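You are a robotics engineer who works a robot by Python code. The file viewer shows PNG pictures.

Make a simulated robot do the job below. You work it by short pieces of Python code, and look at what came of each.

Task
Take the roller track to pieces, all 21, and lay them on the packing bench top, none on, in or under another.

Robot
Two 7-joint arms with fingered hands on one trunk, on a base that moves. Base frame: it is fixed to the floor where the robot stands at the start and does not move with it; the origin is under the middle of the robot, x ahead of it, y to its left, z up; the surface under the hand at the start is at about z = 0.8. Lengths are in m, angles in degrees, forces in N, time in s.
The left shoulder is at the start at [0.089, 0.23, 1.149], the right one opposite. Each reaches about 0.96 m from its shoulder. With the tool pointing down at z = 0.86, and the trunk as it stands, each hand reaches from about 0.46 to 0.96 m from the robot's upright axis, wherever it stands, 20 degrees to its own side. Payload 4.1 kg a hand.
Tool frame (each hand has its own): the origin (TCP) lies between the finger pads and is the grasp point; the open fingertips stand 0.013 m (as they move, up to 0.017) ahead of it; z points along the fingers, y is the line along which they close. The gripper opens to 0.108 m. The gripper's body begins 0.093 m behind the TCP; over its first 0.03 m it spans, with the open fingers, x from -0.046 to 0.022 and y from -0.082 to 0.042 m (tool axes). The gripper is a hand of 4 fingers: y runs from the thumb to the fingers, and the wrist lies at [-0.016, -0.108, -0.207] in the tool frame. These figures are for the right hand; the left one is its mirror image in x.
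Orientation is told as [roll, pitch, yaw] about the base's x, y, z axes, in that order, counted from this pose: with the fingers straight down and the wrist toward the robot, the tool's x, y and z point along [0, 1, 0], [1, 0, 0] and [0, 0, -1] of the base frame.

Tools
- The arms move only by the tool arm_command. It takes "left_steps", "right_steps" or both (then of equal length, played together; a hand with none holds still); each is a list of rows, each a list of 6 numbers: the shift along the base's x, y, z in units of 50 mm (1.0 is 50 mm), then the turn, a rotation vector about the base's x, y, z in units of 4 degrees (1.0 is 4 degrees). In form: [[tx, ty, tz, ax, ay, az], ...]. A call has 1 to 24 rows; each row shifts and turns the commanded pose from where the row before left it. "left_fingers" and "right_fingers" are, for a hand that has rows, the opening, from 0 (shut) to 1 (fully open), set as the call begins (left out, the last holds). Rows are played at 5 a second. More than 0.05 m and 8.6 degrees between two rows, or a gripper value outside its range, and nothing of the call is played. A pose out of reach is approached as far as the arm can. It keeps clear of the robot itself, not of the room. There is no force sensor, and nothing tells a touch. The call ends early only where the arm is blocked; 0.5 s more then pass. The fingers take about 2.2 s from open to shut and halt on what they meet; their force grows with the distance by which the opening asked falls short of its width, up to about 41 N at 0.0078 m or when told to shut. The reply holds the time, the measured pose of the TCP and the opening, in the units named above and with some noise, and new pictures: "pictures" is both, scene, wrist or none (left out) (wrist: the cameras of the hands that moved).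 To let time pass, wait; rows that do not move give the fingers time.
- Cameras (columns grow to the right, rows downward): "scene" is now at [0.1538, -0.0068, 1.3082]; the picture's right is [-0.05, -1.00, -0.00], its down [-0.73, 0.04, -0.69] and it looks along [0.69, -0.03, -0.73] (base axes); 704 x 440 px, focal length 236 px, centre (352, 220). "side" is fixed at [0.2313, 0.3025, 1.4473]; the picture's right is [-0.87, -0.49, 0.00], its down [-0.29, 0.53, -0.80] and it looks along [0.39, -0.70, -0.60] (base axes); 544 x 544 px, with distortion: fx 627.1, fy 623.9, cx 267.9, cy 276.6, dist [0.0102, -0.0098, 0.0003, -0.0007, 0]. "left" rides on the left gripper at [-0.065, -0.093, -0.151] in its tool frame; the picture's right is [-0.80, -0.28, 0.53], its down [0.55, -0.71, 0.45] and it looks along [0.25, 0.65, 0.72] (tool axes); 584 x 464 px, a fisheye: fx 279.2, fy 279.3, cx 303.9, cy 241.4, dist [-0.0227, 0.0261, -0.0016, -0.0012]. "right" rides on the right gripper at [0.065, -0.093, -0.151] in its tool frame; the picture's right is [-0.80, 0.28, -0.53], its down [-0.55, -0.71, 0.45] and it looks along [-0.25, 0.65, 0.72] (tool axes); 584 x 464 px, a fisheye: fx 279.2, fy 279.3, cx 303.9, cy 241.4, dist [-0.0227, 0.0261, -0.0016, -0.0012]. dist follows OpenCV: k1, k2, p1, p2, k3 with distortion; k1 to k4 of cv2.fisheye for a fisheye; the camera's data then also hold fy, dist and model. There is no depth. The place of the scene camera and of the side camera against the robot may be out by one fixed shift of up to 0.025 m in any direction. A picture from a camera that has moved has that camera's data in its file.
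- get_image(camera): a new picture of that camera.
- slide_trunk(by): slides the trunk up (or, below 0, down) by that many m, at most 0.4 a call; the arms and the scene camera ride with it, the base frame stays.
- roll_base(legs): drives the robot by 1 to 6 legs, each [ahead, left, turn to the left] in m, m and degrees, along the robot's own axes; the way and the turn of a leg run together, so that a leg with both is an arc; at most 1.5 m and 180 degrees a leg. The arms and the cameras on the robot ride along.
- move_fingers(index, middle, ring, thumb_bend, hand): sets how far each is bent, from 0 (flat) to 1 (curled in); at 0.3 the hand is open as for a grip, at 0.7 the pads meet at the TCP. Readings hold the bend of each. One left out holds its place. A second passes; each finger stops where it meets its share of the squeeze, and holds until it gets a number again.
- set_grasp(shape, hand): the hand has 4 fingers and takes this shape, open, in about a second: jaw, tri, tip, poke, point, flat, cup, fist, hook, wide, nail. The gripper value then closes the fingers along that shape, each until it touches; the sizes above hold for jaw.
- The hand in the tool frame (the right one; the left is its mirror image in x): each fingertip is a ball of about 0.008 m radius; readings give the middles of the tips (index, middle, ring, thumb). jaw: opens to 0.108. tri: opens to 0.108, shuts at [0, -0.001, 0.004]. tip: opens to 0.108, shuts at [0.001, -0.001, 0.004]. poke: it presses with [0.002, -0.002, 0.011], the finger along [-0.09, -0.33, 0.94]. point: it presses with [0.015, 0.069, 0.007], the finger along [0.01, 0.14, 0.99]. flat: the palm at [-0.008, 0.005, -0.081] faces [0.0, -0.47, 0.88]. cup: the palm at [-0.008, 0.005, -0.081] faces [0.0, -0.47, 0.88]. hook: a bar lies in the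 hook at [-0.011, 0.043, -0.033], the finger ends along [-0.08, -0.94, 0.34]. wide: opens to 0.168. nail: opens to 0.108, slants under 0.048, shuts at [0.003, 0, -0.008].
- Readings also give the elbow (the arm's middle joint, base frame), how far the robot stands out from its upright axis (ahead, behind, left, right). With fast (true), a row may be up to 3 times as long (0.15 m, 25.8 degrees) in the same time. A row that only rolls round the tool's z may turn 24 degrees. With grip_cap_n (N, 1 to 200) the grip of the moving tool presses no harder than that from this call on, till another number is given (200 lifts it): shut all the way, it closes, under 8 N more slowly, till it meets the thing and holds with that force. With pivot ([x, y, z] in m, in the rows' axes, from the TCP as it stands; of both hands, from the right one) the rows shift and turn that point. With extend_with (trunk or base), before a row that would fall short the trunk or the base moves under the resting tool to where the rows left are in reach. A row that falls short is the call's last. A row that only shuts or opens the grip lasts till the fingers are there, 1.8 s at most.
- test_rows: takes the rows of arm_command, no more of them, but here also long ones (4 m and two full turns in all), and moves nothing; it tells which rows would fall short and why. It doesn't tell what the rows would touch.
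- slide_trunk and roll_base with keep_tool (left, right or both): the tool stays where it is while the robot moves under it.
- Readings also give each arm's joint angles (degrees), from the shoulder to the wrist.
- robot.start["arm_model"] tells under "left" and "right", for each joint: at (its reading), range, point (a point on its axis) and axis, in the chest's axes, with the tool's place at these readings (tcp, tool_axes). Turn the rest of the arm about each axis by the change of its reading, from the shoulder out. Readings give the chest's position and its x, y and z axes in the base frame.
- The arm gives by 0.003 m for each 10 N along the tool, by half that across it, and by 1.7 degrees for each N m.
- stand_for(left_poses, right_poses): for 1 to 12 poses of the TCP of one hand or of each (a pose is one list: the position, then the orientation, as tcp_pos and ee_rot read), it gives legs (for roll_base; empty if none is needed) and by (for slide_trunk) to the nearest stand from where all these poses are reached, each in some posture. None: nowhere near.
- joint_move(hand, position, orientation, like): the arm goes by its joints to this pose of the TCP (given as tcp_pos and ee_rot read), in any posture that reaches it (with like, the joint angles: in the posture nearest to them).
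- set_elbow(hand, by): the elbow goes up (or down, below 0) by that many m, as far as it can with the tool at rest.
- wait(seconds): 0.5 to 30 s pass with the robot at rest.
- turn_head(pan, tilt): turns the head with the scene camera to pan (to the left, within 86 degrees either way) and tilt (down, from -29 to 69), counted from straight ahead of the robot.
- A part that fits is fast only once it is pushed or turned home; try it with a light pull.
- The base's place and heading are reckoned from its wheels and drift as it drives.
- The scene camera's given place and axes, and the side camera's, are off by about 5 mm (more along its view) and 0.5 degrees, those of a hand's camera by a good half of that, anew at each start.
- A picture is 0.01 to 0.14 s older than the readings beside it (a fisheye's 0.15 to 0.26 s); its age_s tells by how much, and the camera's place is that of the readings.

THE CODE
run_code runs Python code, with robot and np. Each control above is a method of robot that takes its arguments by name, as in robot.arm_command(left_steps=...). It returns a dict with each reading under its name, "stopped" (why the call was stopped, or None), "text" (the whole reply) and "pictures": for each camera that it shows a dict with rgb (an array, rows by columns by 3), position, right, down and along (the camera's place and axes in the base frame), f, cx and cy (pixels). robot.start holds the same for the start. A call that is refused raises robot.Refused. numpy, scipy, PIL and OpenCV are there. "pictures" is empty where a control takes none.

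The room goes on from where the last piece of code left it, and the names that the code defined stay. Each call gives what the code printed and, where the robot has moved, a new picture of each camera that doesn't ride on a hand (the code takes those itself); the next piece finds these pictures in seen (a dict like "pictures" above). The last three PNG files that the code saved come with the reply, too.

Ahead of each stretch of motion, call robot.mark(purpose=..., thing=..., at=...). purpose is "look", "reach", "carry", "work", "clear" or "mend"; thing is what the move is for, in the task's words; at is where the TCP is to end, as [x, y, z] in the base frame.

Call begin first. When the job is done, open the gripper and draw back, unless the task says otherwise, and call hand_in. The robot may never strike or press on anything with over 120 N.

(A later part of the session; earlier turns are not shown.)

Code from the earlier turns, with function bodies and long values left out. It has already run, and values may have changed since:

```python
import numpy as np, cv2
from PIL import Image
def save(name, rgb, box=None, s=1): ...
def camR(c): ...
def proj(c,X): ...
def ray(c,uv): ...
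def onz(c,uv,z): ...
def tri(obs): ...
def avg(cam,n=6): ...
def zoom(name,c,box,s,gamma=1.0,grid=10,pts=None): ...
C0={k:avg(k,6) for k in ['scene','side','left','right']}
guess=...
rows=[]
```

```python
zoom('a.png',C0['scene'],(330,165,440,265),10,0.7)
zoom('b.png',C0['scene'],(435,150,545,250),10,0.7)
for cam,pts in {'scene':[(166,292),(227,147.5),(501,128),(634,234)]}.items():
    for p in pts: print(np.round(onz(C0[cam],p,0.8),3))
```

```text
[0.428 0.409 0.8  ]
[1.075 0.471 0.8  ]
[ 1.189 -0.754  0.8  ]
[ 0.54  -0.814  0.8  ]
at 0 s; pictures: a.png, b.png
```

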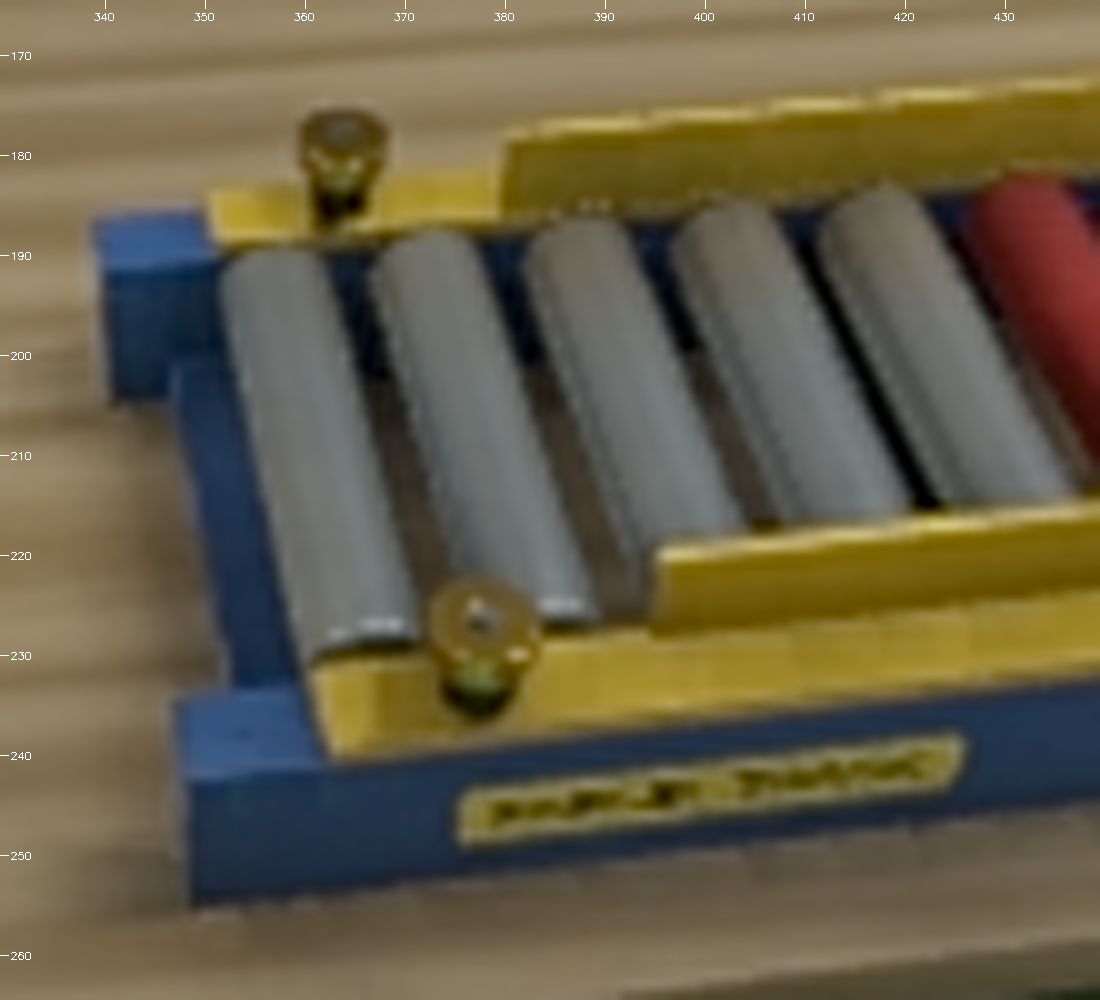

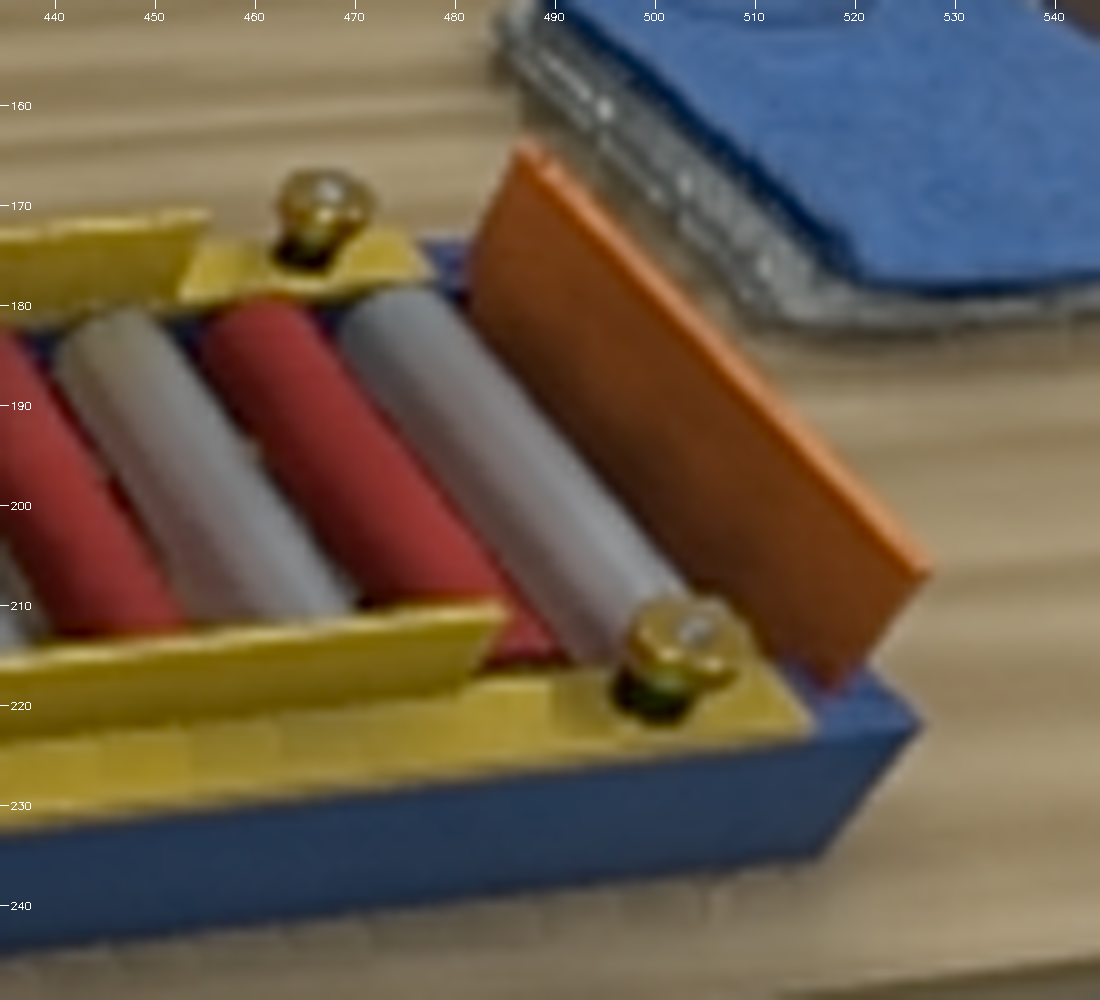

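```python
from scipy.optimize import least_squares
from scipy.spatial.transform import Rotation as Rot
names=['cx','cy','psi','zb','Wo','Wi','L','H','Lg','tg','Lf','Hf','Uf','Ls','Us','Hs','Ve','We','He']
x0=dict(cx=.63,cy=-.25,psi=.09,zb=.8,Wo=.11,Wi=.085,L=.23,H=.05,Lg=.2,tg=.003,Lf=.12,Hf=.08,Uf=.087,Ls=.16,Us=.097,Hs=.085,Ve=.215,We=.095,He=.1)
def T2W(m,p):
    p=np.array(p,float); c,s=np.cos(m['psi']),np.sin(m['psi'])
    return np.stack([m['cx']+c*p[...,0]-s*p[...,1], m['cy']+s*p[...,0]+c*p[...,1], m['zb']+p[...,2]],-1)
def W2T(m,p):
    p=np.array(p,float); c,s=np.cos(m['psi']),np.sin(m['psi']); dx=p[...,0]-m['cx']; dy=p[...,1]-m['cy']
    return np.stack([c*dx+s*dy,-s*dx+c*dy,p[...,2]-m['zb']],-1)
def feat(m,n):
    k,side,end=n[0],n[1],n[2]; su=1 if side=='F' else -1; sv=1 if end=='L' else -1
    if k=='r': return [su*(m['Wo'] if n[3]=='o' else m['Wi']),sv*m['L'],m['H'] if n[4]=='t' else 0]
    if k=='g': return [su*(m['Wo'] if n[3]=='o' else m['Wi']),sv*m['Lg'],m['H']+m['tg']]
    if k=='f': return [su*m['Uf'],sv*m['Lf'],m['Hf']]
    if k=='s': return [su*m['Us'],sv*m['Ls'],m['Hs']]
    if k=='e': return [su*m['We'],-m['Ve'],m['He']]
O={'side':{'rFLot':(32.5,417.5),'rFLit':(49.5,424.5),'rFLib':(57.5,453.5),'rFLob':(41.9,447.5),'rNLit':(170.5,471.9),'rNLot':(190.9,480.5),'rNLob':(193.9,509.1),'rNLib':(174.5,501.9),
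'gFLo':(49.7,393.9),'gFLi':(66.9,400.7),'gNLi':(185.1,445.9),'gNLo':(205.7,453.3),'fNL':(221.1,377.5),'rNRot':(332.6,255.9),'rNRob':(330.9,281.9),'rFRot':(214.6,227.4),'eFR':(216.6,210.9),'eNR':(322.9,235.9),'gNRo':(326.1,264.1),'gFRi':(218.8,236.8),'fNR':(292.4,274.2),
'sFL':(74.2,361.3),'sNL':(210,408.2),'sFR':(199.7,233.6),'sNR':(310.3,261)},
'left':{'rFLot':(370.6,285.5),'rFLit':(378.1,296.4),'rFLib':(386.2,304.1),'rNLit':(429.2,379.2),'rNLot':(437.1,393.1),'gFLo':(385.5,272.6),'gFLi':(392.9,283.5),'gNLi':(447.6,365.5),'gNLo':(456.9,379.8),'fNL':(496.2,328.4),'gFRi':(543.8,151.4),'eFR':(545.5,128.5),'fFR':(519.5,164.2),'sFL':(403.3,257.6),'sNL':(474.6,354.9),'sFR':(529,148.2)},
'right':{'rFLot':(89.8,103.8),'rFLit':(82.2,110.4),'rNLit':(22.4,157.8),'rNLot':(12.6,166.9),'gNLo':(22.1,173.1),'gFLi':(92.4,113.5),'fFL':(123.1,118.8),'fNL':(59.8,174.9),'rNRot':(230.4,305.2),'rNRob':(220.4,312.8),'rNRit':(234.9,292.1),'gNRo':(211.5,295.2),'gNRi':(218.1,280.6),'gFRi':(251.2,208.9),'gFRo':(255.8,200.9),'eFR':(270.1,198.4),'eNR':(233.8,284.9),'fFR':(218.9,175.2),'fNR':(173.5,246.9),'sFL':(109.8,108.3),'sNL':(37.3,167.5),'sFR':(241.8,186.3),'sNR':(196.3,269.8)},
'scene':{'rFLot':(338.7,186.3),'rFLit':(339.5,191),'rFLib':(340.3,204.8),'rNLit':(346.8,234.8),'rNLot':(348.1,242.5),'rNLob':(348.7,255.3),'gNLo':(362.7,240.2),'gFLo':(350.2,183.5),'fNL':(395.5,219.8),'fFL':(380.1,177.8),'rNRot':(527,221.7),'rNRob':(516.5,235.2),'gNRo':(516,222.3),'eFR':(487,164.3),'eNR':(527.2,206.7),'fNR':(484.8,210.2),'fFR':(455.3,170.9),'sFL':(363.6,177.3),'sNL':(377.6,226),'sFR':(467.2,168.3),'sNR':(504,212)}}
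OBS=[(k,C0[k],O[k]) for k in O]
CAMS=['scene','side','left','right']
def corr(c,off):
    R=camR(c); c2=dict(c); c2['position']=c['position']+R.T@off[:3]
    R2=(R.T@Rot.from_rotvec(off[3:]).as_matrix()).T
    c2['right'],c2['down'],c2['along']=R2; return c2
def unpack(x):
    m=dict(zip(names,x[:len(names)])); o=x[len(names):]
    return m,{k:o[6*i:6*i+6] for i,k in enumerate(CAMS)},o[24:]
def resid(x,verbose=False):
    m,off,ex=unpack(x); r=[]
    for i,(k,c,ob) in enumerate(OBS):
        c2=corr(c,off[k])
        if k in('left','right'):
            e=ex[6*i:6*i+6]; c2=corr(c2,e)
        e=proj(c2,T2W(m,[feat(m,n) for n in ob]))-np.array(list(ob.values()))
        if verbose: print(k,'rms',np.round(np.sqrt((e**2).mean()),2),{n:np.round(q,1).tolist() for n,q in zip(ob,e) if np.abs(q).max()>1})
        r+=list(e.ravel()/0.5)
    for k in CAMS:
        st,sr=(0.015,np.radians(.5)) if k in('scene','side') else (0.003,np.radians(.3))
        r+=list(off[k][:3]/st)+list(off[k][3:]/sr)
    for i in range(len(OBS)):
        r+=list(ex[6*i:6*i+3]/0.0007)+list(ex[6*i+3:6*i+6]/np.radians(0.1))
    return np.array(r)
def fit():
    global M,OFF,sol
    x=np.r_[[x0[n] for n in names],np.zeros(24+6*len(OBS))]
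    sol=least_squares(resid,x,x_scale=0.01,loss='soft_l1',f_scale=2)
    M,OFF,_=unpack(sol.x); resid(sol.x,True)
    sd=np.sqrt(np.diag(np.linalg.inv(sol.jac.T@sol.jac)))
    print({n:(round(M[n],4),round(s,4)) for n,s in zip(names,sd)})
    for k in CAMS: print(k,np.round(OFF[k][:3]*1000,1),np.round(np.degrees(OFF[k][3:]),2))
    for n in ['sFL','sNL','sFR','sNR']: print(n,np.round(T2W(M,feat(M,n)),4))
fit()
def tool2w(r,h,p):
    R=Rot.from_euler('xyz',r[h+'_ee_rot'],degrees=True).as_matrix()@R0
    return np.array(r[h+'_tcp_pos'])+np.array(p)@R.T
R0=np.array([[0,1,0],[1,0,0],[0,0,-1.]]).T
S=robot.start
tl=tool2w(S,'left',S['left_fingertips']); tr=tool2w(S,'right',S['right_fingertips'])
ims=[zoom(None,corr(C0['left'],OFF['left']),(220,190,360,420),4,0.7,pts=tl),zoom(None,corr(C0['right'],OFF['right']),(240,180,380,410),4,0.7,pts=tr)]
Image.fromarray(np.hstack(ims)).save('a.png')
zoom('b.png',corr(C0['side'],OFF['side']),(0,40,480,300),2.5,0.7,grid=20,pts=np.vstack([tl,tr]))
zoom('c.png',corr(C0['scene'],OFF['scene']),(290,70,704,190),3,0.7,grid=20,pts=np.vstack([tl,tr]))
```

```text
side rms 0.33 {'rFLob': [-0.1, -1.0]}
left rms 0.29 {}
right rms 0.36 {}
scene rms 0.27 {}
{'cx': (np.float64(0.6234), np.float64(0.0044)), 'cy': (np.float64(-0.2457), np.float64(0.0024)), 'psi': (np.float64(0.0894), np.float64(0.0035)), 'zb': (np.float64(0.8092), np.float64(0.0072)), 'Wo': (np.float64(0.1079), np.float64(0.0013)), 'Wi': (np.float64(0.0825), np.float64(0.001)), 'L': (np.float64(0.2319), np.float64(0.0028)), 'H': (np.float64(0.054), np.float64(0.0009)), 'Lg': (np.float64(0.1979), np.float64(0.0024)), 'tg': (np.float64(0.0061), np.float64(0.0005)), 'Lf': (np.float64(0.1134), np.float64(0.0014)), 'Hf': (np.float64(0.0902), np.float64(0.0013)), 'Uf': (np.float64(0.0845), np.float64(0.0011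)), 'Ls': (np.float64(0.1592), np.float64(0.0019)), 'Us': (np.float64(0.095), np.float64(0.0012)), 'Hs': (np.float64(0.0874), np.float64(0.0012)), 'Ve': (np.float64(0.2167), np.float64(0.0026)), 'We': (np.float64(0.094), np.float64(0.0012)), 'He': (np.float64(0.0983), np.float64(0.0014))}
scene [ 9.5  2.  -5.2] [-0.15  0.13  0.19]
side [12.2 -1.4  5.1] [0.21 0.09 0.17]
left [ 0.4 -2.   6.4] [ 0.05  0.02 -0.04]
right [-0.5  0.9 -6.3] [ 0.21  0.   -0.37]
sFL [ 0.7038 -0.0786  0.8966]
sNL [ 0.5145 -0.0956  0.8966]
sFR [ 0.7322 -0.3958  0.8966]
sNR [ 0.543  -0.4128  0.8966]
at 0 s; pictures: a.png, b.png, c.png
```

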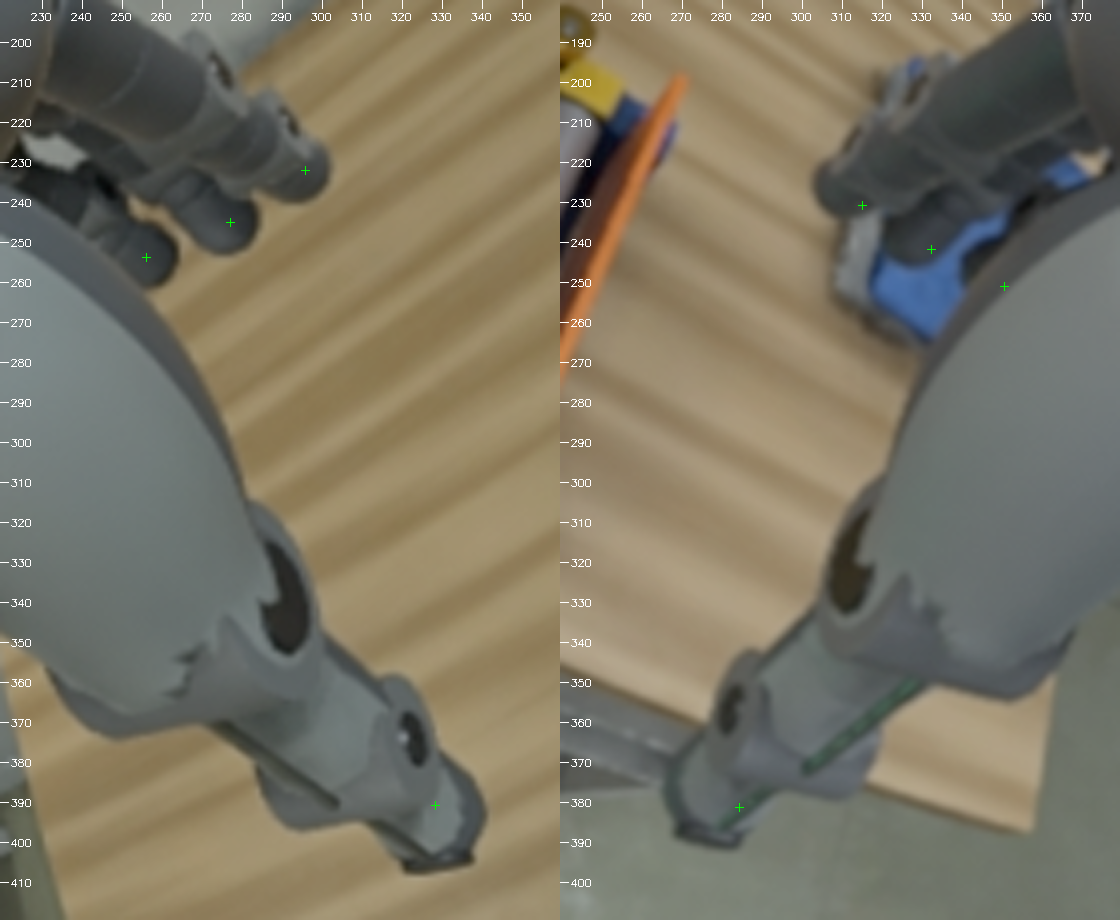

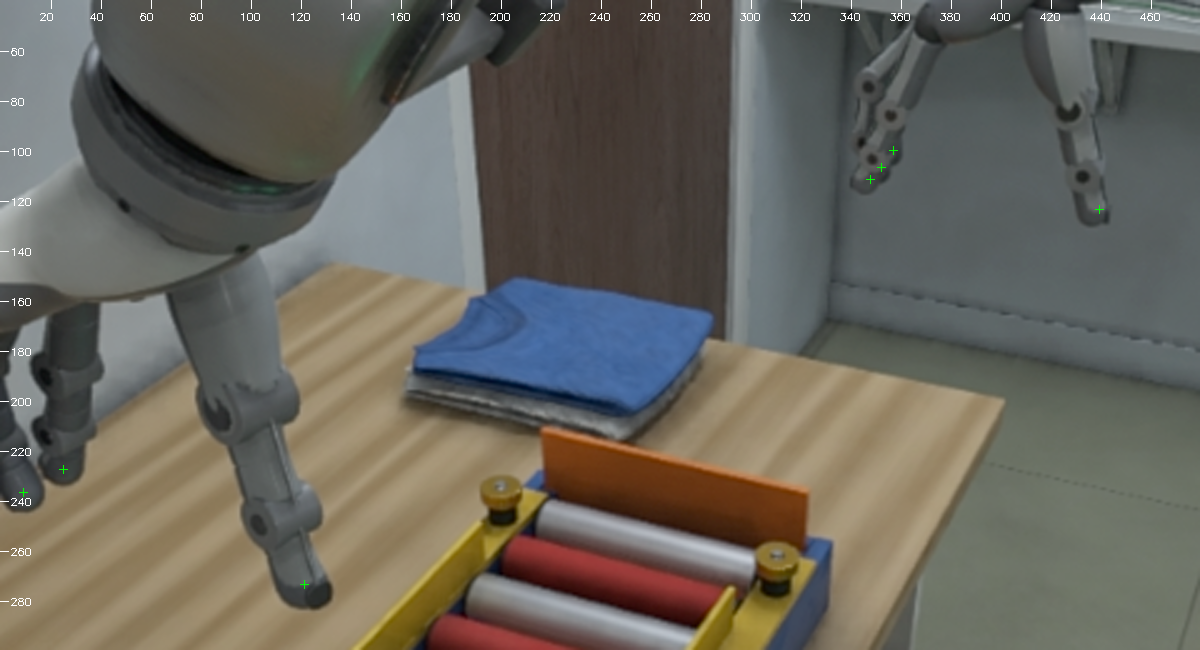

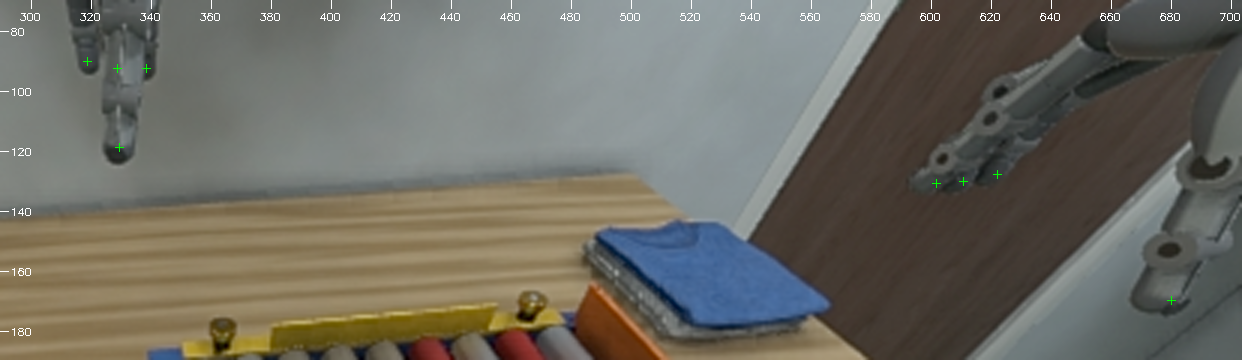

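```python
import time
FIX=[('left',C0['left'],tl[0],(294,232)),('left',C0['left'],tl[1],(275.8,245)),('left',C0['left'],tl[2],(255.8,253.3)),('left',C0['left'],tl[3],(330.8,390.8)),
('right',C0['right'],tr[0],(310.8,226.3)),('right',C0['right'],tr[1],(329,238.5)),('right',C0['right'],tr[3],(275.3,377)),
('side',C0['side'],tl[3],(119.5,272.3)),('side',C0['side'],tl[0],(24.7,225.9)),('side',C0['side'],tl[1],(8.3,235.5)),('side',C0['side'],tr[0],(345.5,111.5)),('side',C0['side'],tr[3],(436.3,123.9)),
('scene',C0['scene'],tl[3],(328.8,119.2)),('scene',C0['scene'],tl[2],(318.8,90.5)),('scene',C0['scene'],tr[0],(598.2,129.5)),('scene',C0['scene'],tr[3],(675.2,167.8))]
resid0=resid
def resid(x,verbose=False):
    r=list(resid0(x,verbose)); m,off,ex=unpack(x)
    for k,c,X,uv in FIX:
        e=proj(corr(c,off[k]),X)[0]-np.array(uv); r+=list(e/1.3)
        if verbose: print(k,np.round(e,1),end='; ')
    if verbose: print()
    return np.array(r)
fit()
def ortho(c,m,z,ur,vr,ppm=2500):
    us=np.arange(ur[1],ur[0],-1/ppm); vs=np.arange(vr[1],vr[0],-1/ppm)
    U,V=np.meshgrid(us,vs,indexing='ij')
    X=T2W(m,np.stack([U,V,np.full_like(U,z)],-1)).reshape(-1,3)
    p=proj(c,X).reshape(U.shape+(2,)).astype(np.float32)
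    im=cv2.remap(c['rgb'],p[...,0],p[...,1],cv2.INTER_CUBIC)
    im=((im/255.)**0.75*255).astype(np.uint8)
    st=0.1 if ppm<1500 else 0.02
    for u in np.arange(np.ceil(ur[0]/st)*st,ur[1],st):
        y=int((ur[1]-u)*ppm); cv2.line(im,(0,y),(10,y),(255,255,255),1); cv2.putText(im,'%.2f'%u,(12,y+4),0,0.35,(255,255,255),1)
    for v in np.arange(np.ceil(vr[0]/st)*st,vr[1],st):
        x=int((vr[1]-v)*ppm); cv2.line(im,(x,0),(x,10),(255,255,255),1); cv2.putText(im,'%.2f'%v,(x-14,22),0,0.35,(255,255,255),1)
    return im
Image.fromarray(ortho(corr(C0['scene'],OFF['scene']),M,0,(-.25,.6),(-.7,.8),800)).save('a.png')
Image.fromarray(np.vstack([ortho(corr(C0[k],OFF[k]),M,0.047,(-.13,.13),(-.26,.26),2200) for k in ['left','right']])).save('b.png')
```

```text
side rms 0.33 {}
left rms 0.29 {}
right rms 0.37 {}
scene rms 0.27 {}
left [1.5 0.1]; left [ 1. -0.]; left [-0.1  0.4]; left [-2.6 -0.2]; right [-0.3  0.6]; right [-1.2 -0.5]; right [ 2.1 -0.4]; side [ 0.4 -0.2]; side [-0.1  0.5]; side [0.2 0.3]; side [ 0.4 -0. ]; side [ 0.3 -0.3]; scene [ 0.2 -0.8]; scene [-0.5 -0.7]; scene [0.4 0.3]; scene [0.2 0.5]; 
{'cx': (np.float64(0.6235), np.float64(0.001)), 'cy': (np.float64(-0.2487), np.float64(0.0008)), 'psi': (np.float64(0.0896), np.float64(0.0022)), 'zb': (np.float64(0.8048), np.float64(0.0016)), 'Wo': (np.float64(0.1089), np.float64(0.0004)), 'Wi': (np.float64(0.0833), np.float64(0.0003)), 'L': (np.float64(0.2344), np.float64(0.0006)), 'H': (np.float64(0.0546), np.float64(0.0006)), 'Lg': (np.float64(0.2), np.float64(0.0005)), 'tg': (np.float64(0.0061), np.float64(0.0004)), 'Lf': (np.float64(0.1147), np.float64(0.0004)), 'Hf': (np.float64(0.0911), np.float64(0.0007)), 'Uf': (np.float64(0.0853), np.float64(0.0004)), 'Ls': (np.float64(0.161), np.float64(0.0005)), 'Us': (np.float64(0.0959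), np.float64(0.0004)), 'Hs': (np.float64(0.0882), np.float64(0.0007)), 'Ve': (np.float64(0.219), np.float64(0.0008)), 'We': (np.float64(0.0949), np.float64(0.0005)), 'He': (np.float64(0.0994), np.float64(0.0008))}
scene [ 11.2   4.3 -10.1] [-0.19  0.04  0.21]
side [14.2  0.   0.5] [0.25 0.1  0.16]
left [-0.  -2.2  6.1] [-0.01  0.2  -0.03]
right [ 3.8  3.9 -6.4] [ 0.13 -0.1  -0.45]
sFL [ 0.7047 -0.0798  0.893 ]
sNL [ 0.5136 -0.0969  0.893 ]
sFR [ 0.7335 -0.4004  0.893 ]
sNR [ 0.5424 -0.4176  0.893 ]
at 0 s; pictures: a.png, b.png
```

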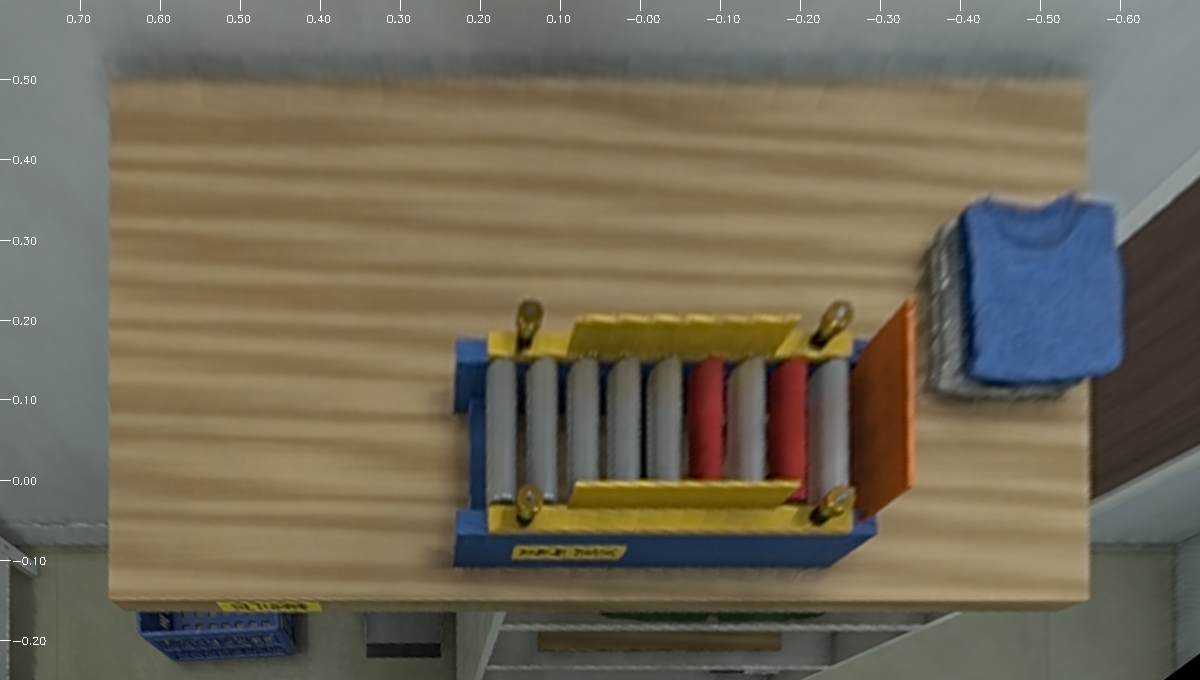

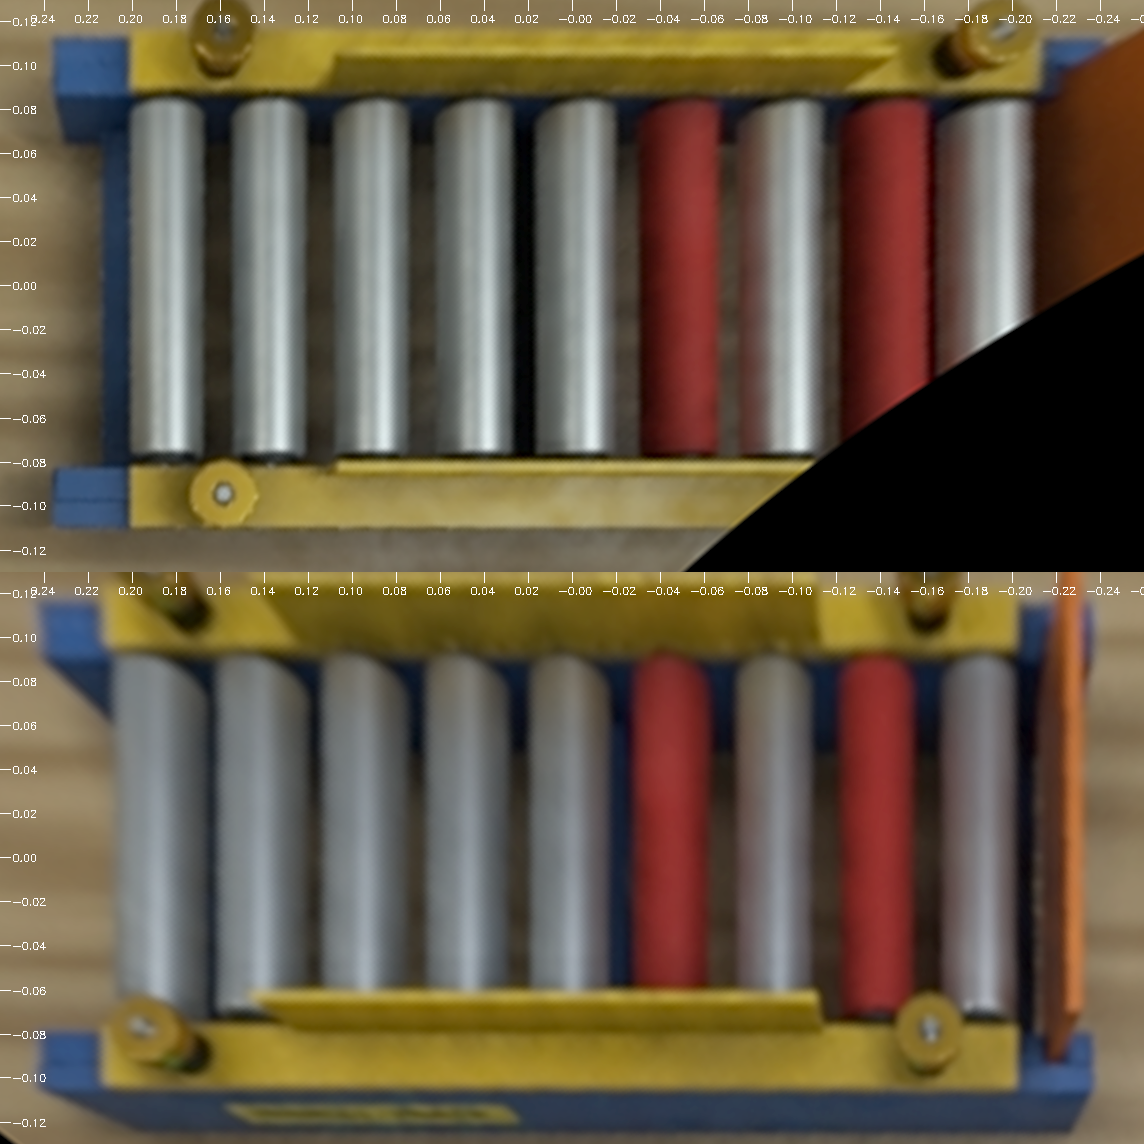

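```python
AM=S['arm_model']
def fk(h,q):
    a=AM[h]; R=np.eye(3); t=np.zeros(3); pts=[]; axs=[]
    for i in range(7):
        p=np.array(a['point'][i]); ax=np.array(a['axis'][i]); ax=ax/np.linalg.norm(ax)
        pts.append(R@p+t); axs.append(R@ax)
        Ri=Rot.from_rotvec(ax*np.radians(q[i]-a['at'][i])).as_matrix()
        t=t+R@(p-Ri@p); R=R@Ri
    return R@np.array(a['tcp'])+t, R@np.array(a['tool_axes']).T, np.array(pts), np.array(axs)
def Rtool(rpy): return Rot.from_euler('xyz',rpy,degrees=True).as_matrix()@R0
def ik(h,p,R,q0,chest,it=60):
    rg=np.array(AM[h]['range']); q=np.array(q0,float); mid=rg.mean(1); half=(rg[:,1]-rg[:,0])/2
    for k in range(it):
        tp,tR,pts,axs=fk(h,q)
        e=np.r_[p-chest-tp,0.3*Rot.from_matrix(R@tR.T).as_rotvec()]
        J=np.vstack([np.cross(axs,tp-pts).T,0.3*axs.T])
        Ji=J.T@np.linalg.inv(J@J.T+1e-4*np.eye(6))
        z=(q-mid)/half; g=-0.15*np.sign(z)*np.abs(z)**5 if k<it-15 else 0*z
        dq=Ji@e+(np.eye(7)-Ji@J)@g
        dq*=min(1,0.2/max(np.abs(dq).max(),1e-9))
        q=np.clip(q+np.degrees(dq),rg[:,0]+2,rg[:,1]-2)
    return q,np.linalg.norm(e)
for dz in [0,0.15,0.3]:
  chest=np.array(S['chest position'])+[0,0,dz]
  for h,n in [('left','sNL'),('left','sFL'),('right','sNR'),('right','sFR')]:
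    p=T2W(M,feat(M,n))-[0,0,0.003]
    q,e=ik(h,p,Rtool([0,0,0]),AM[h]['at'],chest,150); res=[]
    for sg in(-1,1):
        qq=q.copy(); last=0
        for y in range(10,361,10):
            q2,e2=ik(h,p,Rtool([0,0,sg*y]),qq,chest,35)
            if e2>0.002: break
            qq=q2; last=sg*y
        res.append((last,np.round(qq).astype(int).tolist()))
    print(dz,h,n,np.round(q).astype(int).tolist(),round(e,4),res)
def rows_to(p0,p1,yaw0,yaw1,n):
    return [list((np.array(p1)-p0)/n/0.05)+[0,0,(yaw1-yaw0)/n/4]]*n
for h,n in [('left','sNL'),('right','sNR')]:
    p=T2W(M,feat(M,n))
    for sg in(-1,1):
        rows=rows_to(S[h+'_tcp_pos'],p,0,0,1)+[[0,0,0,0,0,sg*15/4]]*18
        print(h,sg,robot.test_rows(**{h+'_steps':rows})['text'])
```

```text
0 left sNL [112, 22, -99, 103, -111, 70, -69] 0.0 [(-70, [94, 38, -91, 99, -91, 36, -167]), (360, [95, 25, -93, 124, 53, -89, 123])]
0 left sFL [101, 23, -97, 69, -107, 60, -103] 0.0 [(-40, [92, 30, -88, 68, -92, 43, -159]), (80, [100, -10, -99, 7, -96, 102, -69])]
0 right sNR [-48, 131, 13, 124, 30, -22, 99] 0.0 [(-70, [-60, 145, 37, 124, 70, -69, 145]), (80, [-62, 143, 14, 88, 13, 53, 55])]
0 right sFR [-64, 145, 36, 90, 77, -14, 67] 0.1126 [(0, [-64, 145, 36, 90, 77, -14, 67]), (0, [-64, 145, 36, 90, 77, -14, 67])]
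0.15 left sNL [98, 12, -107, 96, -126, 68, -60] 0.0 [(-160, [111, -6, -143, 59, -162, -66, -136]), (360, [63, 18, -89, 111, 25, -96, 108])]
0.15 left sFL [90, 15, -102, 61, -117, 52, -97] 0.0 [(-40, [83, 23, -97, 60, -95, 31, -159]), (60, [88, -7, -100, 22, -106, 84, -69])]
0.15 right sNR [-64, 145, 14, 104, -35, -21, 170] 0.1266 [(0, [-64, 145, 14, 104, -35, -21, 170]), (0, [-64, 145, 14, 104, -35, -21, 170])]
0.15 right sFR [-64, 145, 36, 83, -6, -6, 144] 0.3276 [(0, [-64, 145, 36, 83, -6, -6, 144]), (0, [-64, 145, 36, 83, -6, -6, 144])]
0.3 left sNL [82, 4, -113, 80, -139, 64, -59] 0.0 [(-130, [91, -7, -144, 51, -158, -47, -124]), (110, [70, -19, -97, 14, -100, 97, -20])]
0.3 left sFL [75, 3, -105, 39, -122, 41, -101] 0.0 [(-30, [71, 10, -102, 39, -103, 23, -150]), (30, [73, -10, -102, 17, -120, 57, -88])]
0.3 right sNR [-64, 145, 16, 102, -38, -39, 170] 0.3812 [(0, [-64, 145, 16, 102, -38, -39, 170]), (0, [-64, 145, 16, 102, -38, -39, 170])]
0.3 right sFR [-64, 145, 32, 80, -36, -19, 170] 0.4996 [(0, [-64, 145, 32, 80, -36, -19, 170]), (0, [-64, 145, 32, 80, -36, -19, 170])]
left -1 left hand would fall short: row 12, 13, 14, 15, 16, 17, 18, 19 (row 12: the arm would meet the robot's body; short by 0.0 m and 3.0 degrees; another posture of the arm reaches the last pose; with extend_with the robot looks for a place from which the rows are in reach)
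left fingertips at the last pose, as now bent (base frame): [[0.521, -0.036, 0.89], [0.502, -0.036, 0.89], [0.484, -0.035, 0.894], [0.505, -0.158, 0.892]]
left 1 every row is in reach
left fingertips at the last pose, as now bent (base frame): [[0.503, -0.158, 0.89], [0.522, -0.158, 0.89], [0.54, -0.158, 0.894], [0.519, -0.036, 0.892]]
right -1 right hand would fall short: row 8, 9, 10, 11, 12, 13, 14, 15, 16, 17, 18, 19 (row 8: joint 1, 2 at its end (1 is at the shoulder); short by 0.001 m and 14.0 degrees; another posture of the arm reaches the last pose; with extend_with the robot looks for a place from which the rows are in reach)
right fingertips at the last pose, as now bent (base frame): [[0.532, -0.355, 0.89], [0.551, -0.354, 0.89], [0.569, -0.354, 0.894], [0.548, -0.477, 0.892]]
right 1 right hand would fall short: row 8, 9, 10, 11, 12, 13, 14, 15, 16, 17, 18, 19 (row 8: joint 1, 2 at its end (1 is at the shoulder); short by 0.002 m and 4.0 degrees; another posture of the arm reaches the last pose; with extend_with the robot looks for a place from which the rows are in reach)
right fingertips at the last pose, as now bent (base frame): [[0.55, -0.477, 0.89], [0.531, -0.478, 0.89], [0.513, -0.478, 0.894], [0.534, -0.355, 0.892]]
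at 0 s; pictures: scene, side
```

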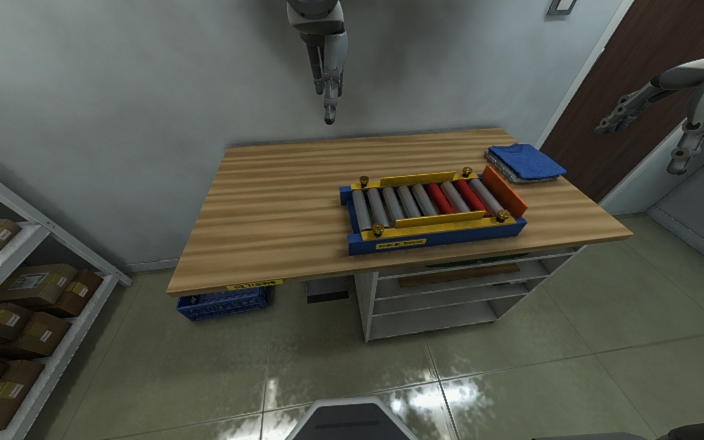

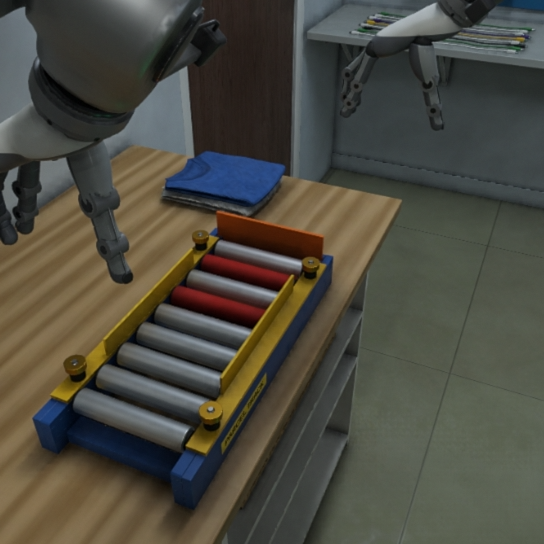

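```python
rng=np.random.default_rng(0)
chest=np.array(S['chest position'])
def yawrange(h,p,q,chest,y0=0,step=10,lim=300):
    res=[]
    for sg in(-1,1):
        qq=q.copy(); last=y0
        for y in range(step,lim+1,step):
            q2,e2=ik(h,p,Rtool([0,0,y0+sg*y]),qq,chest,30)
            if e2>0.002 or np.abs(q2-qq).max()>45: break
            qq=q2; last=y0+sg*y
        res.append(last)
    return res
p=T2W(M,feat(M,'sNR'))
sols=[]
for i in range(40):
    rg=np.array(AM['right']['range']); q,e=ik('right',p,Rtool([0,0,0]),rng.uniform(rg[:,0],rg[:,1]),chest,120)
    if e<1e-3 and not any(np.abs(q-s).max()<30 for s in sols): sols.append(q)
for q in sols: print(np.round(q).astype(int), 'elbow',np.round(fk('right',q)[2][3]+chest,2), yawrange('right',p,q,chest), yawrange('right',T2W(M,feat(M,'sFR')),ik('right',T2W(M,feat(M,'sFR')),Rtool([0,0,0]),q,chest)[0],chest))
p=T2W(M,feat(M,'sNL'))
sols=[]
for i in range(40):
    rg=np.array(AM['left']['range']); q,e=ik('left',p,Rtool([0,0,0]),rng.uniform(rg[:,0],rg[:,1]),chest,120)
    if e<1e-3 and not any(np.abs(q-s).max()<30 for s in sols): sols.append(q)
for q in sols: print('L',np.round(q).astype(int), 'elbow',np.round(fk('left',q)[2][3]+chest,2), yawrange('left',p,q,chest))
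```

```text
[101  -4 114 113 -55 -86 -93] elbow [ 0.45 -0.11  1.17] [-60, 100] [-130, 90]
[-47 131  13 124  31 -22  99] elbow [ 0.19 -0.54  1.31] [-70, 80] [0, 0]
[  22   29   34  116 -147  112  170] elbow [ 0.24 -0.43  0.83] [0, 300] [0, 90]
[  38   95  -44  111 -107   49 -143] elbow [ 0.16 -0.61  1.17] [-300, 10] [-130, 0]
[ -47  134   20  106  -92   17 -135] elbow [ 0.21 -0.53  1.33] [-60, 10] [0, 0]
[ 50  99 -69 132  48 -46  68] elbow [ 0.16 -0.61  1.2 ] [-110, 210] [-140, 90]
[101  -6 128 131 135  88  67] elbow [ 0.45 -0.1   1.16] [-40, 260] [-50, 100]
[ 13  82 -18 131  53 -66  52] elbow [ 0.14 -0.61  1.07] [-110, 210] [-140, 90]
[  67   99  -78  112 -106   42 -139] elbow [ 0.17 -0.6   1.22] [-300, 10] [-130, 0]
L [ 111   23  -98  103 -111   72  -70] elbow [0.45 0.2  1.28] [-70, 300]
L [ 98  26 -95 124  54 -87 124] elbow [0.47 0.24 1.2 ] [-260, 110]
at 0 s; pictures: none, as the robot has not moved
```

```python
def relp(p,b):
    c,s=np.cos(np.radians(b[2])),np.sin(np.radians(b[2])); d=np.array(p)-[b[0],b[1],0]
    return np.array([c*d[0]+s*d[1],-s*d[0]+c*d[1],d[2]])
seeds={'left':[[111,23,-98,103,-111,72,-70],[98,26,-95,124,54,-87,124],[50,99,-69,132,48,-46,68],[50,99,-69,132,-48,46,-68]],'right':[[50,99,-69,132,48,-46,68],[38,95,-44,111,-107,49,-143]]}
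for b in [(0,0,0),(0.03,-0.2,5),(0.08,-0.28,5)]:
  for dz in [0,0.12]:
    print(b,dz)
    for h,n in [('left','sNL'),('left','sFL'),('right','sNR'),('right','sFR')]:
        p=relp(T2W(M,feat(M,n)),b); out=[]
        for s in seeds[h][:2]:
            q,e=ik(h,p,Rtool([0,0,0]),s,chest+[0,0,dz],100)
            if e<1e-3: out.append((np.round(q).astype(int).tolist(),yawrange(h,p,q,chest+[0,0,dz],step=15)))
        print('   ',n,out)
```

```text
(0, 0, 0) 0
    sNL [([112, 22, -99, 103, -111, 71, -69], [-60, 300]), ([98, 26, -95, 124, 54, -87, 124], [-255, 105])]
    sFL [([102, 23, -97, 69, -107, 60, -104], [-45, 75]), ([88, 25, -86, 91, 52, -75, 93], [-120, 75])]
    sNR [([42, 98, -60, 132, 49, -48, 67], [-105, 210]), ([52, 98, -60, 112, -106, 45, -141], [-300, 15])]
    sFR [([61, 72, -65, 97, 61, -55, 48], [-135, 90]), ([74, 73, -79, 75, -95, 45, -157], [-135, 0])]
(0, 0, 0) 0.12
    sNL [([101, 15, -105, 99, -123, 69, -62], [-165, 300]), ([76, 20, -95, 116, 35, -92, 118], [-255, 45])]
    sFL [([93, 17, -101, 64, -115, 54, -98], [-45, 60]), ([73, 18, -83, 83, 37, -74, 90], [-105, 75])]
    sNR [([31, 88, -64, 124, 29, -43, 75], [-105, 210]), ([49, 89, -71, 108, -124, 37, -128], [-300, 15])]
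    sFR [([51, 65, -65, 91, 49, -47, 51], [-135, 75]), ([69, 67, -88, 69, -97, 32, -154], [-120, 0])]
(0.03, -0.2, 5) 0
    sNL [([104, 46, -97, 126, -120, 74, -71], [-60, 300])]
    sFL [([97, 44, -95, 89, -113, 59, -103], [-30, 120]), ([82, 45, -84, 109, 48, -75, 91], [-165, 120])]
    sNR [([65, 83, -64, 132, -122, 69, -108], [-300, 30])]
    sFR [([65, 67, -70, 114, 49, -66, 71], [-120, 165]), ([83, 68, -85, 94, -111, 53, -126], [-150, 15])]
(0.03, -0.2, 5) 0.12
    sNL [([91, 38, -103, 122, -137, 75, -64], [-135, 285]), ([61, 42, -90, 134, 22, -94, 108], [-270, 45])]
    sFL [([88, 37, -99, 85, -124, 54, -95], [-30, 120]), ([66, 38, -81, 102, 33, -73, 88], [-150, 105])]
    sNR [([35, 72, -69, 139, 17, -72, 86], [-75, 255]), ([48, 75, -63, 129, -141, 67, -105], [-300, 30])]
    sFR [([51, 59, -68, 107, 35, -62, 71], [-105, 195]), ([75, 62, -89, 90, -123, 45, -117], [-165, 15])]
(0.08, -0.28, 5) 0
    sNL [([96, 62, -92, 139, -125, 78, -75], [-45, 285])]
    sFL [([93, 57, -92, 103, -117, 60, -103], [-30, 300]), ([76, 58, -82, 122, 46, -74, 90], [-225, 90])]
    sNR [([84, 69, -80, 140, -125, 80, -85], [-285, 45])]
    sFR [([70, 61, -76, 123, 45, -74, 84], [-90, 225]), ([87, 62, -86, 104, -118, 61, -109], [-300, 30])]
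(0.08, -0.28, 5) 0.12
    sNL [([79, 54, -96, 135, -144, 80, -71], [-105, 285])]
    sFL [([82, 51, -94, 99, -131, 56, -96], [-30, 300]), ([60, 51, -80, 114, 30, -72, 88], [-225, 90])]
    sNR [([64, 62, -80, 136, -146, 81, -85], [-285, 90])]
    sFR [([53, 53, -72, 115, 29, -72, 82], [-90, 225]), ([77, 56, -88, 100, -131, 57, -102], [-300, 30])]
at 0 s; pictures: none, as the robot has not moved
```

```python
CMD={h:[np.array(S[h+'_tcp_pos']),Rtool(S[h+'_ee_rot'])] for h in('left','right')}
LAST=S
PSI=np.degrees(M['psi'])
def rpy(R): return Rot.from_matrix(R@R0.T).as_euler('xyz',degrees=True)
def sync(h,r=None):
    r=r or LAST; CMD[h]=[np.array(r[h+'_tcp_pos']),Rtool(r[h+'_ee_rot'])]
def show(r,hs):
    for h in hs:
        print(h,'t',r['clock'],'pos',r[h+'_tcp_pos'],'rot',r[h+'_ee_rot'],'w',r[h+'_gripper_width'],'err mm',np.round((np.array(r[h+'_tcp_pos'])-CMD[h][0])*1000,1),'stopped',r['stopped'])
        print('   tips',r[h+'_fingertips'],'q',r[h+'_joint angles'])
def plan(h,wps,vmax=0.04,wmax=7.5,start=None,ease=True,n=None):
    """poses along a polyline of waypoints (pos,R), eased at both ends"""
    p0,Ra=start or CMD[h]; pts=[(np.array(p0),Ra)]+[(np.array(p,float),R) for p,R in wps]
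    seg=[max(np.linalg.norm(b[0]-a[0])/vmax,np.degrees(Rot.from_matrix(b[1]@a[1].T).magnitude())/wmax,1e-6) for a,b in zip(pts,pts[1:])]
    cum=np.r_[0,np.cumsum(seg)]; T=cum[-1]
    if n is None: n=int(np.ceil(T+(1.0 if ease and T>1 else 0)))
    w=np.ones(n)
    if ease and n>2: w[0]=w[-1]=0.5
    s=np.cumsum(w)/w.sum()*T; out=[]
    for t in s:
        i=min(np.searchsorted(cum,t-1e-9)-1,len(seg)-1); i=max(i,0); f=(t-cum[i])/seg[i]; a,b=pts[i],pts[i+1]
        out.append((a[0]+f*(b[0]-a[0]),Rot.from_rotvec(f*Rot.from_matrix(b[1]@a[1].T).as_rotvec()).as_matrix()@a[1]))
    return out
def torows(h,poses):
    p,R=CMD[h]; rows=[]
    for q,Q in poses:
        rows.append([float(a) for a in np.r_[(q-p)/0.05,np.degrees(Rot.from_matrix(Q@R.T).as_rotvec())/4]]); p,R=q,Q
    return rows
def play(left=None,right=None,lf=None,rf=None,pics=None,quiet=False,**kw):
    global LAST
    ps={h:list(p) for h,p in(('left',left),('right',right)) if p}
    n=max(len(p) for p in ps.values())
    for h in ps: ps[h]+=[ps[h][-1]]*(n-len(ps[h]))
    k=int(np.ceil(n/24)); b=np.linspace(0,n,k+1).round().astype(int)
    for j in range(k):
        a=dict(kw)
        for h in ps:
            a[h+'_steps']=torows(h,ps[h][b[j]:b[j+1]])
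            f=lf if h=='left' else rf
            if f is not None and j==0: a[h+'_fingers']=float(f)
        if pics and j==k-1: a['pictures']=pics
        r=robot.arm_command(**a); LAST=r
        for h in ps: CMD[h]=list(ps[h][b[j+1]-1])
        if r['stopped']:
            show(r,ps); print(r['text'][:600]); raise RuntimeError('stopped: '+str(r['stopped']))
    if not quiet: show(r,ps)
    return r
def test(h,poses):
    idx=np.unique(np.linspace(0,len(poses)-1,min(24,len(poses))).round().astype(int))
    return robot.test_rows(**{h+'_steps':torows(h,[poses[i] for i in idx])})['text'].split('\n')[0]
def Y(y): return Rtool([0,0,y])
def stud(n): return T2W(M,feat(M,'s'+n))
tgt=stud('NL')+[0,0,0.045]
ps=plan('left',[(tgt,Y(-60))])
print(len(ps),test('left',ps))
robot.mark(purpose='reach',thing='near left thumb nut',at=tgt.tolist())
LAST=robot.set_grasp(shape='tri',hand='left'); print(LAST['left_fingertips'],LAST['left_bend'])
r=play(left=ps,lf=0.42)
cl=avg('left',4)
zoom('a.png',corr(cl,OFF['left']),(180,180,480,464),4,0.7,grid=20,pts=np.vstack([tool2w(r,'left',r['left_fingertips']),stud('NL'),stud('FL')]))
```

```text
10 every row is in reach
[[-0.0094, 0.0609, 0.0041], [0.0094, 0.0606, 0.0039], [0.0275, -0.0086, -0.0567], [0.0066, -0.061, 0.0021]] [0.3, 0.3, 0.94, 0.31]
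left t 3.4 pos [0.5132, -0.0981, 0.9386] rot [0.1, 0.0, -60.0] w 0.0452 err mm [-0.4 -1.2  0.6] stopped None
   tips [[-0.0089, 0.0294, 0.0034], [0.0102, 0.0299, 0.004], [0.0264, -0.0065, -0.0601], [0.0031, -0.0309, 0.0035]] q [93.6, 39.0, -79.9, 103.3, -99.5, 49.7, -150.2]
at 3 s; pictures: scene, side, a.png
```

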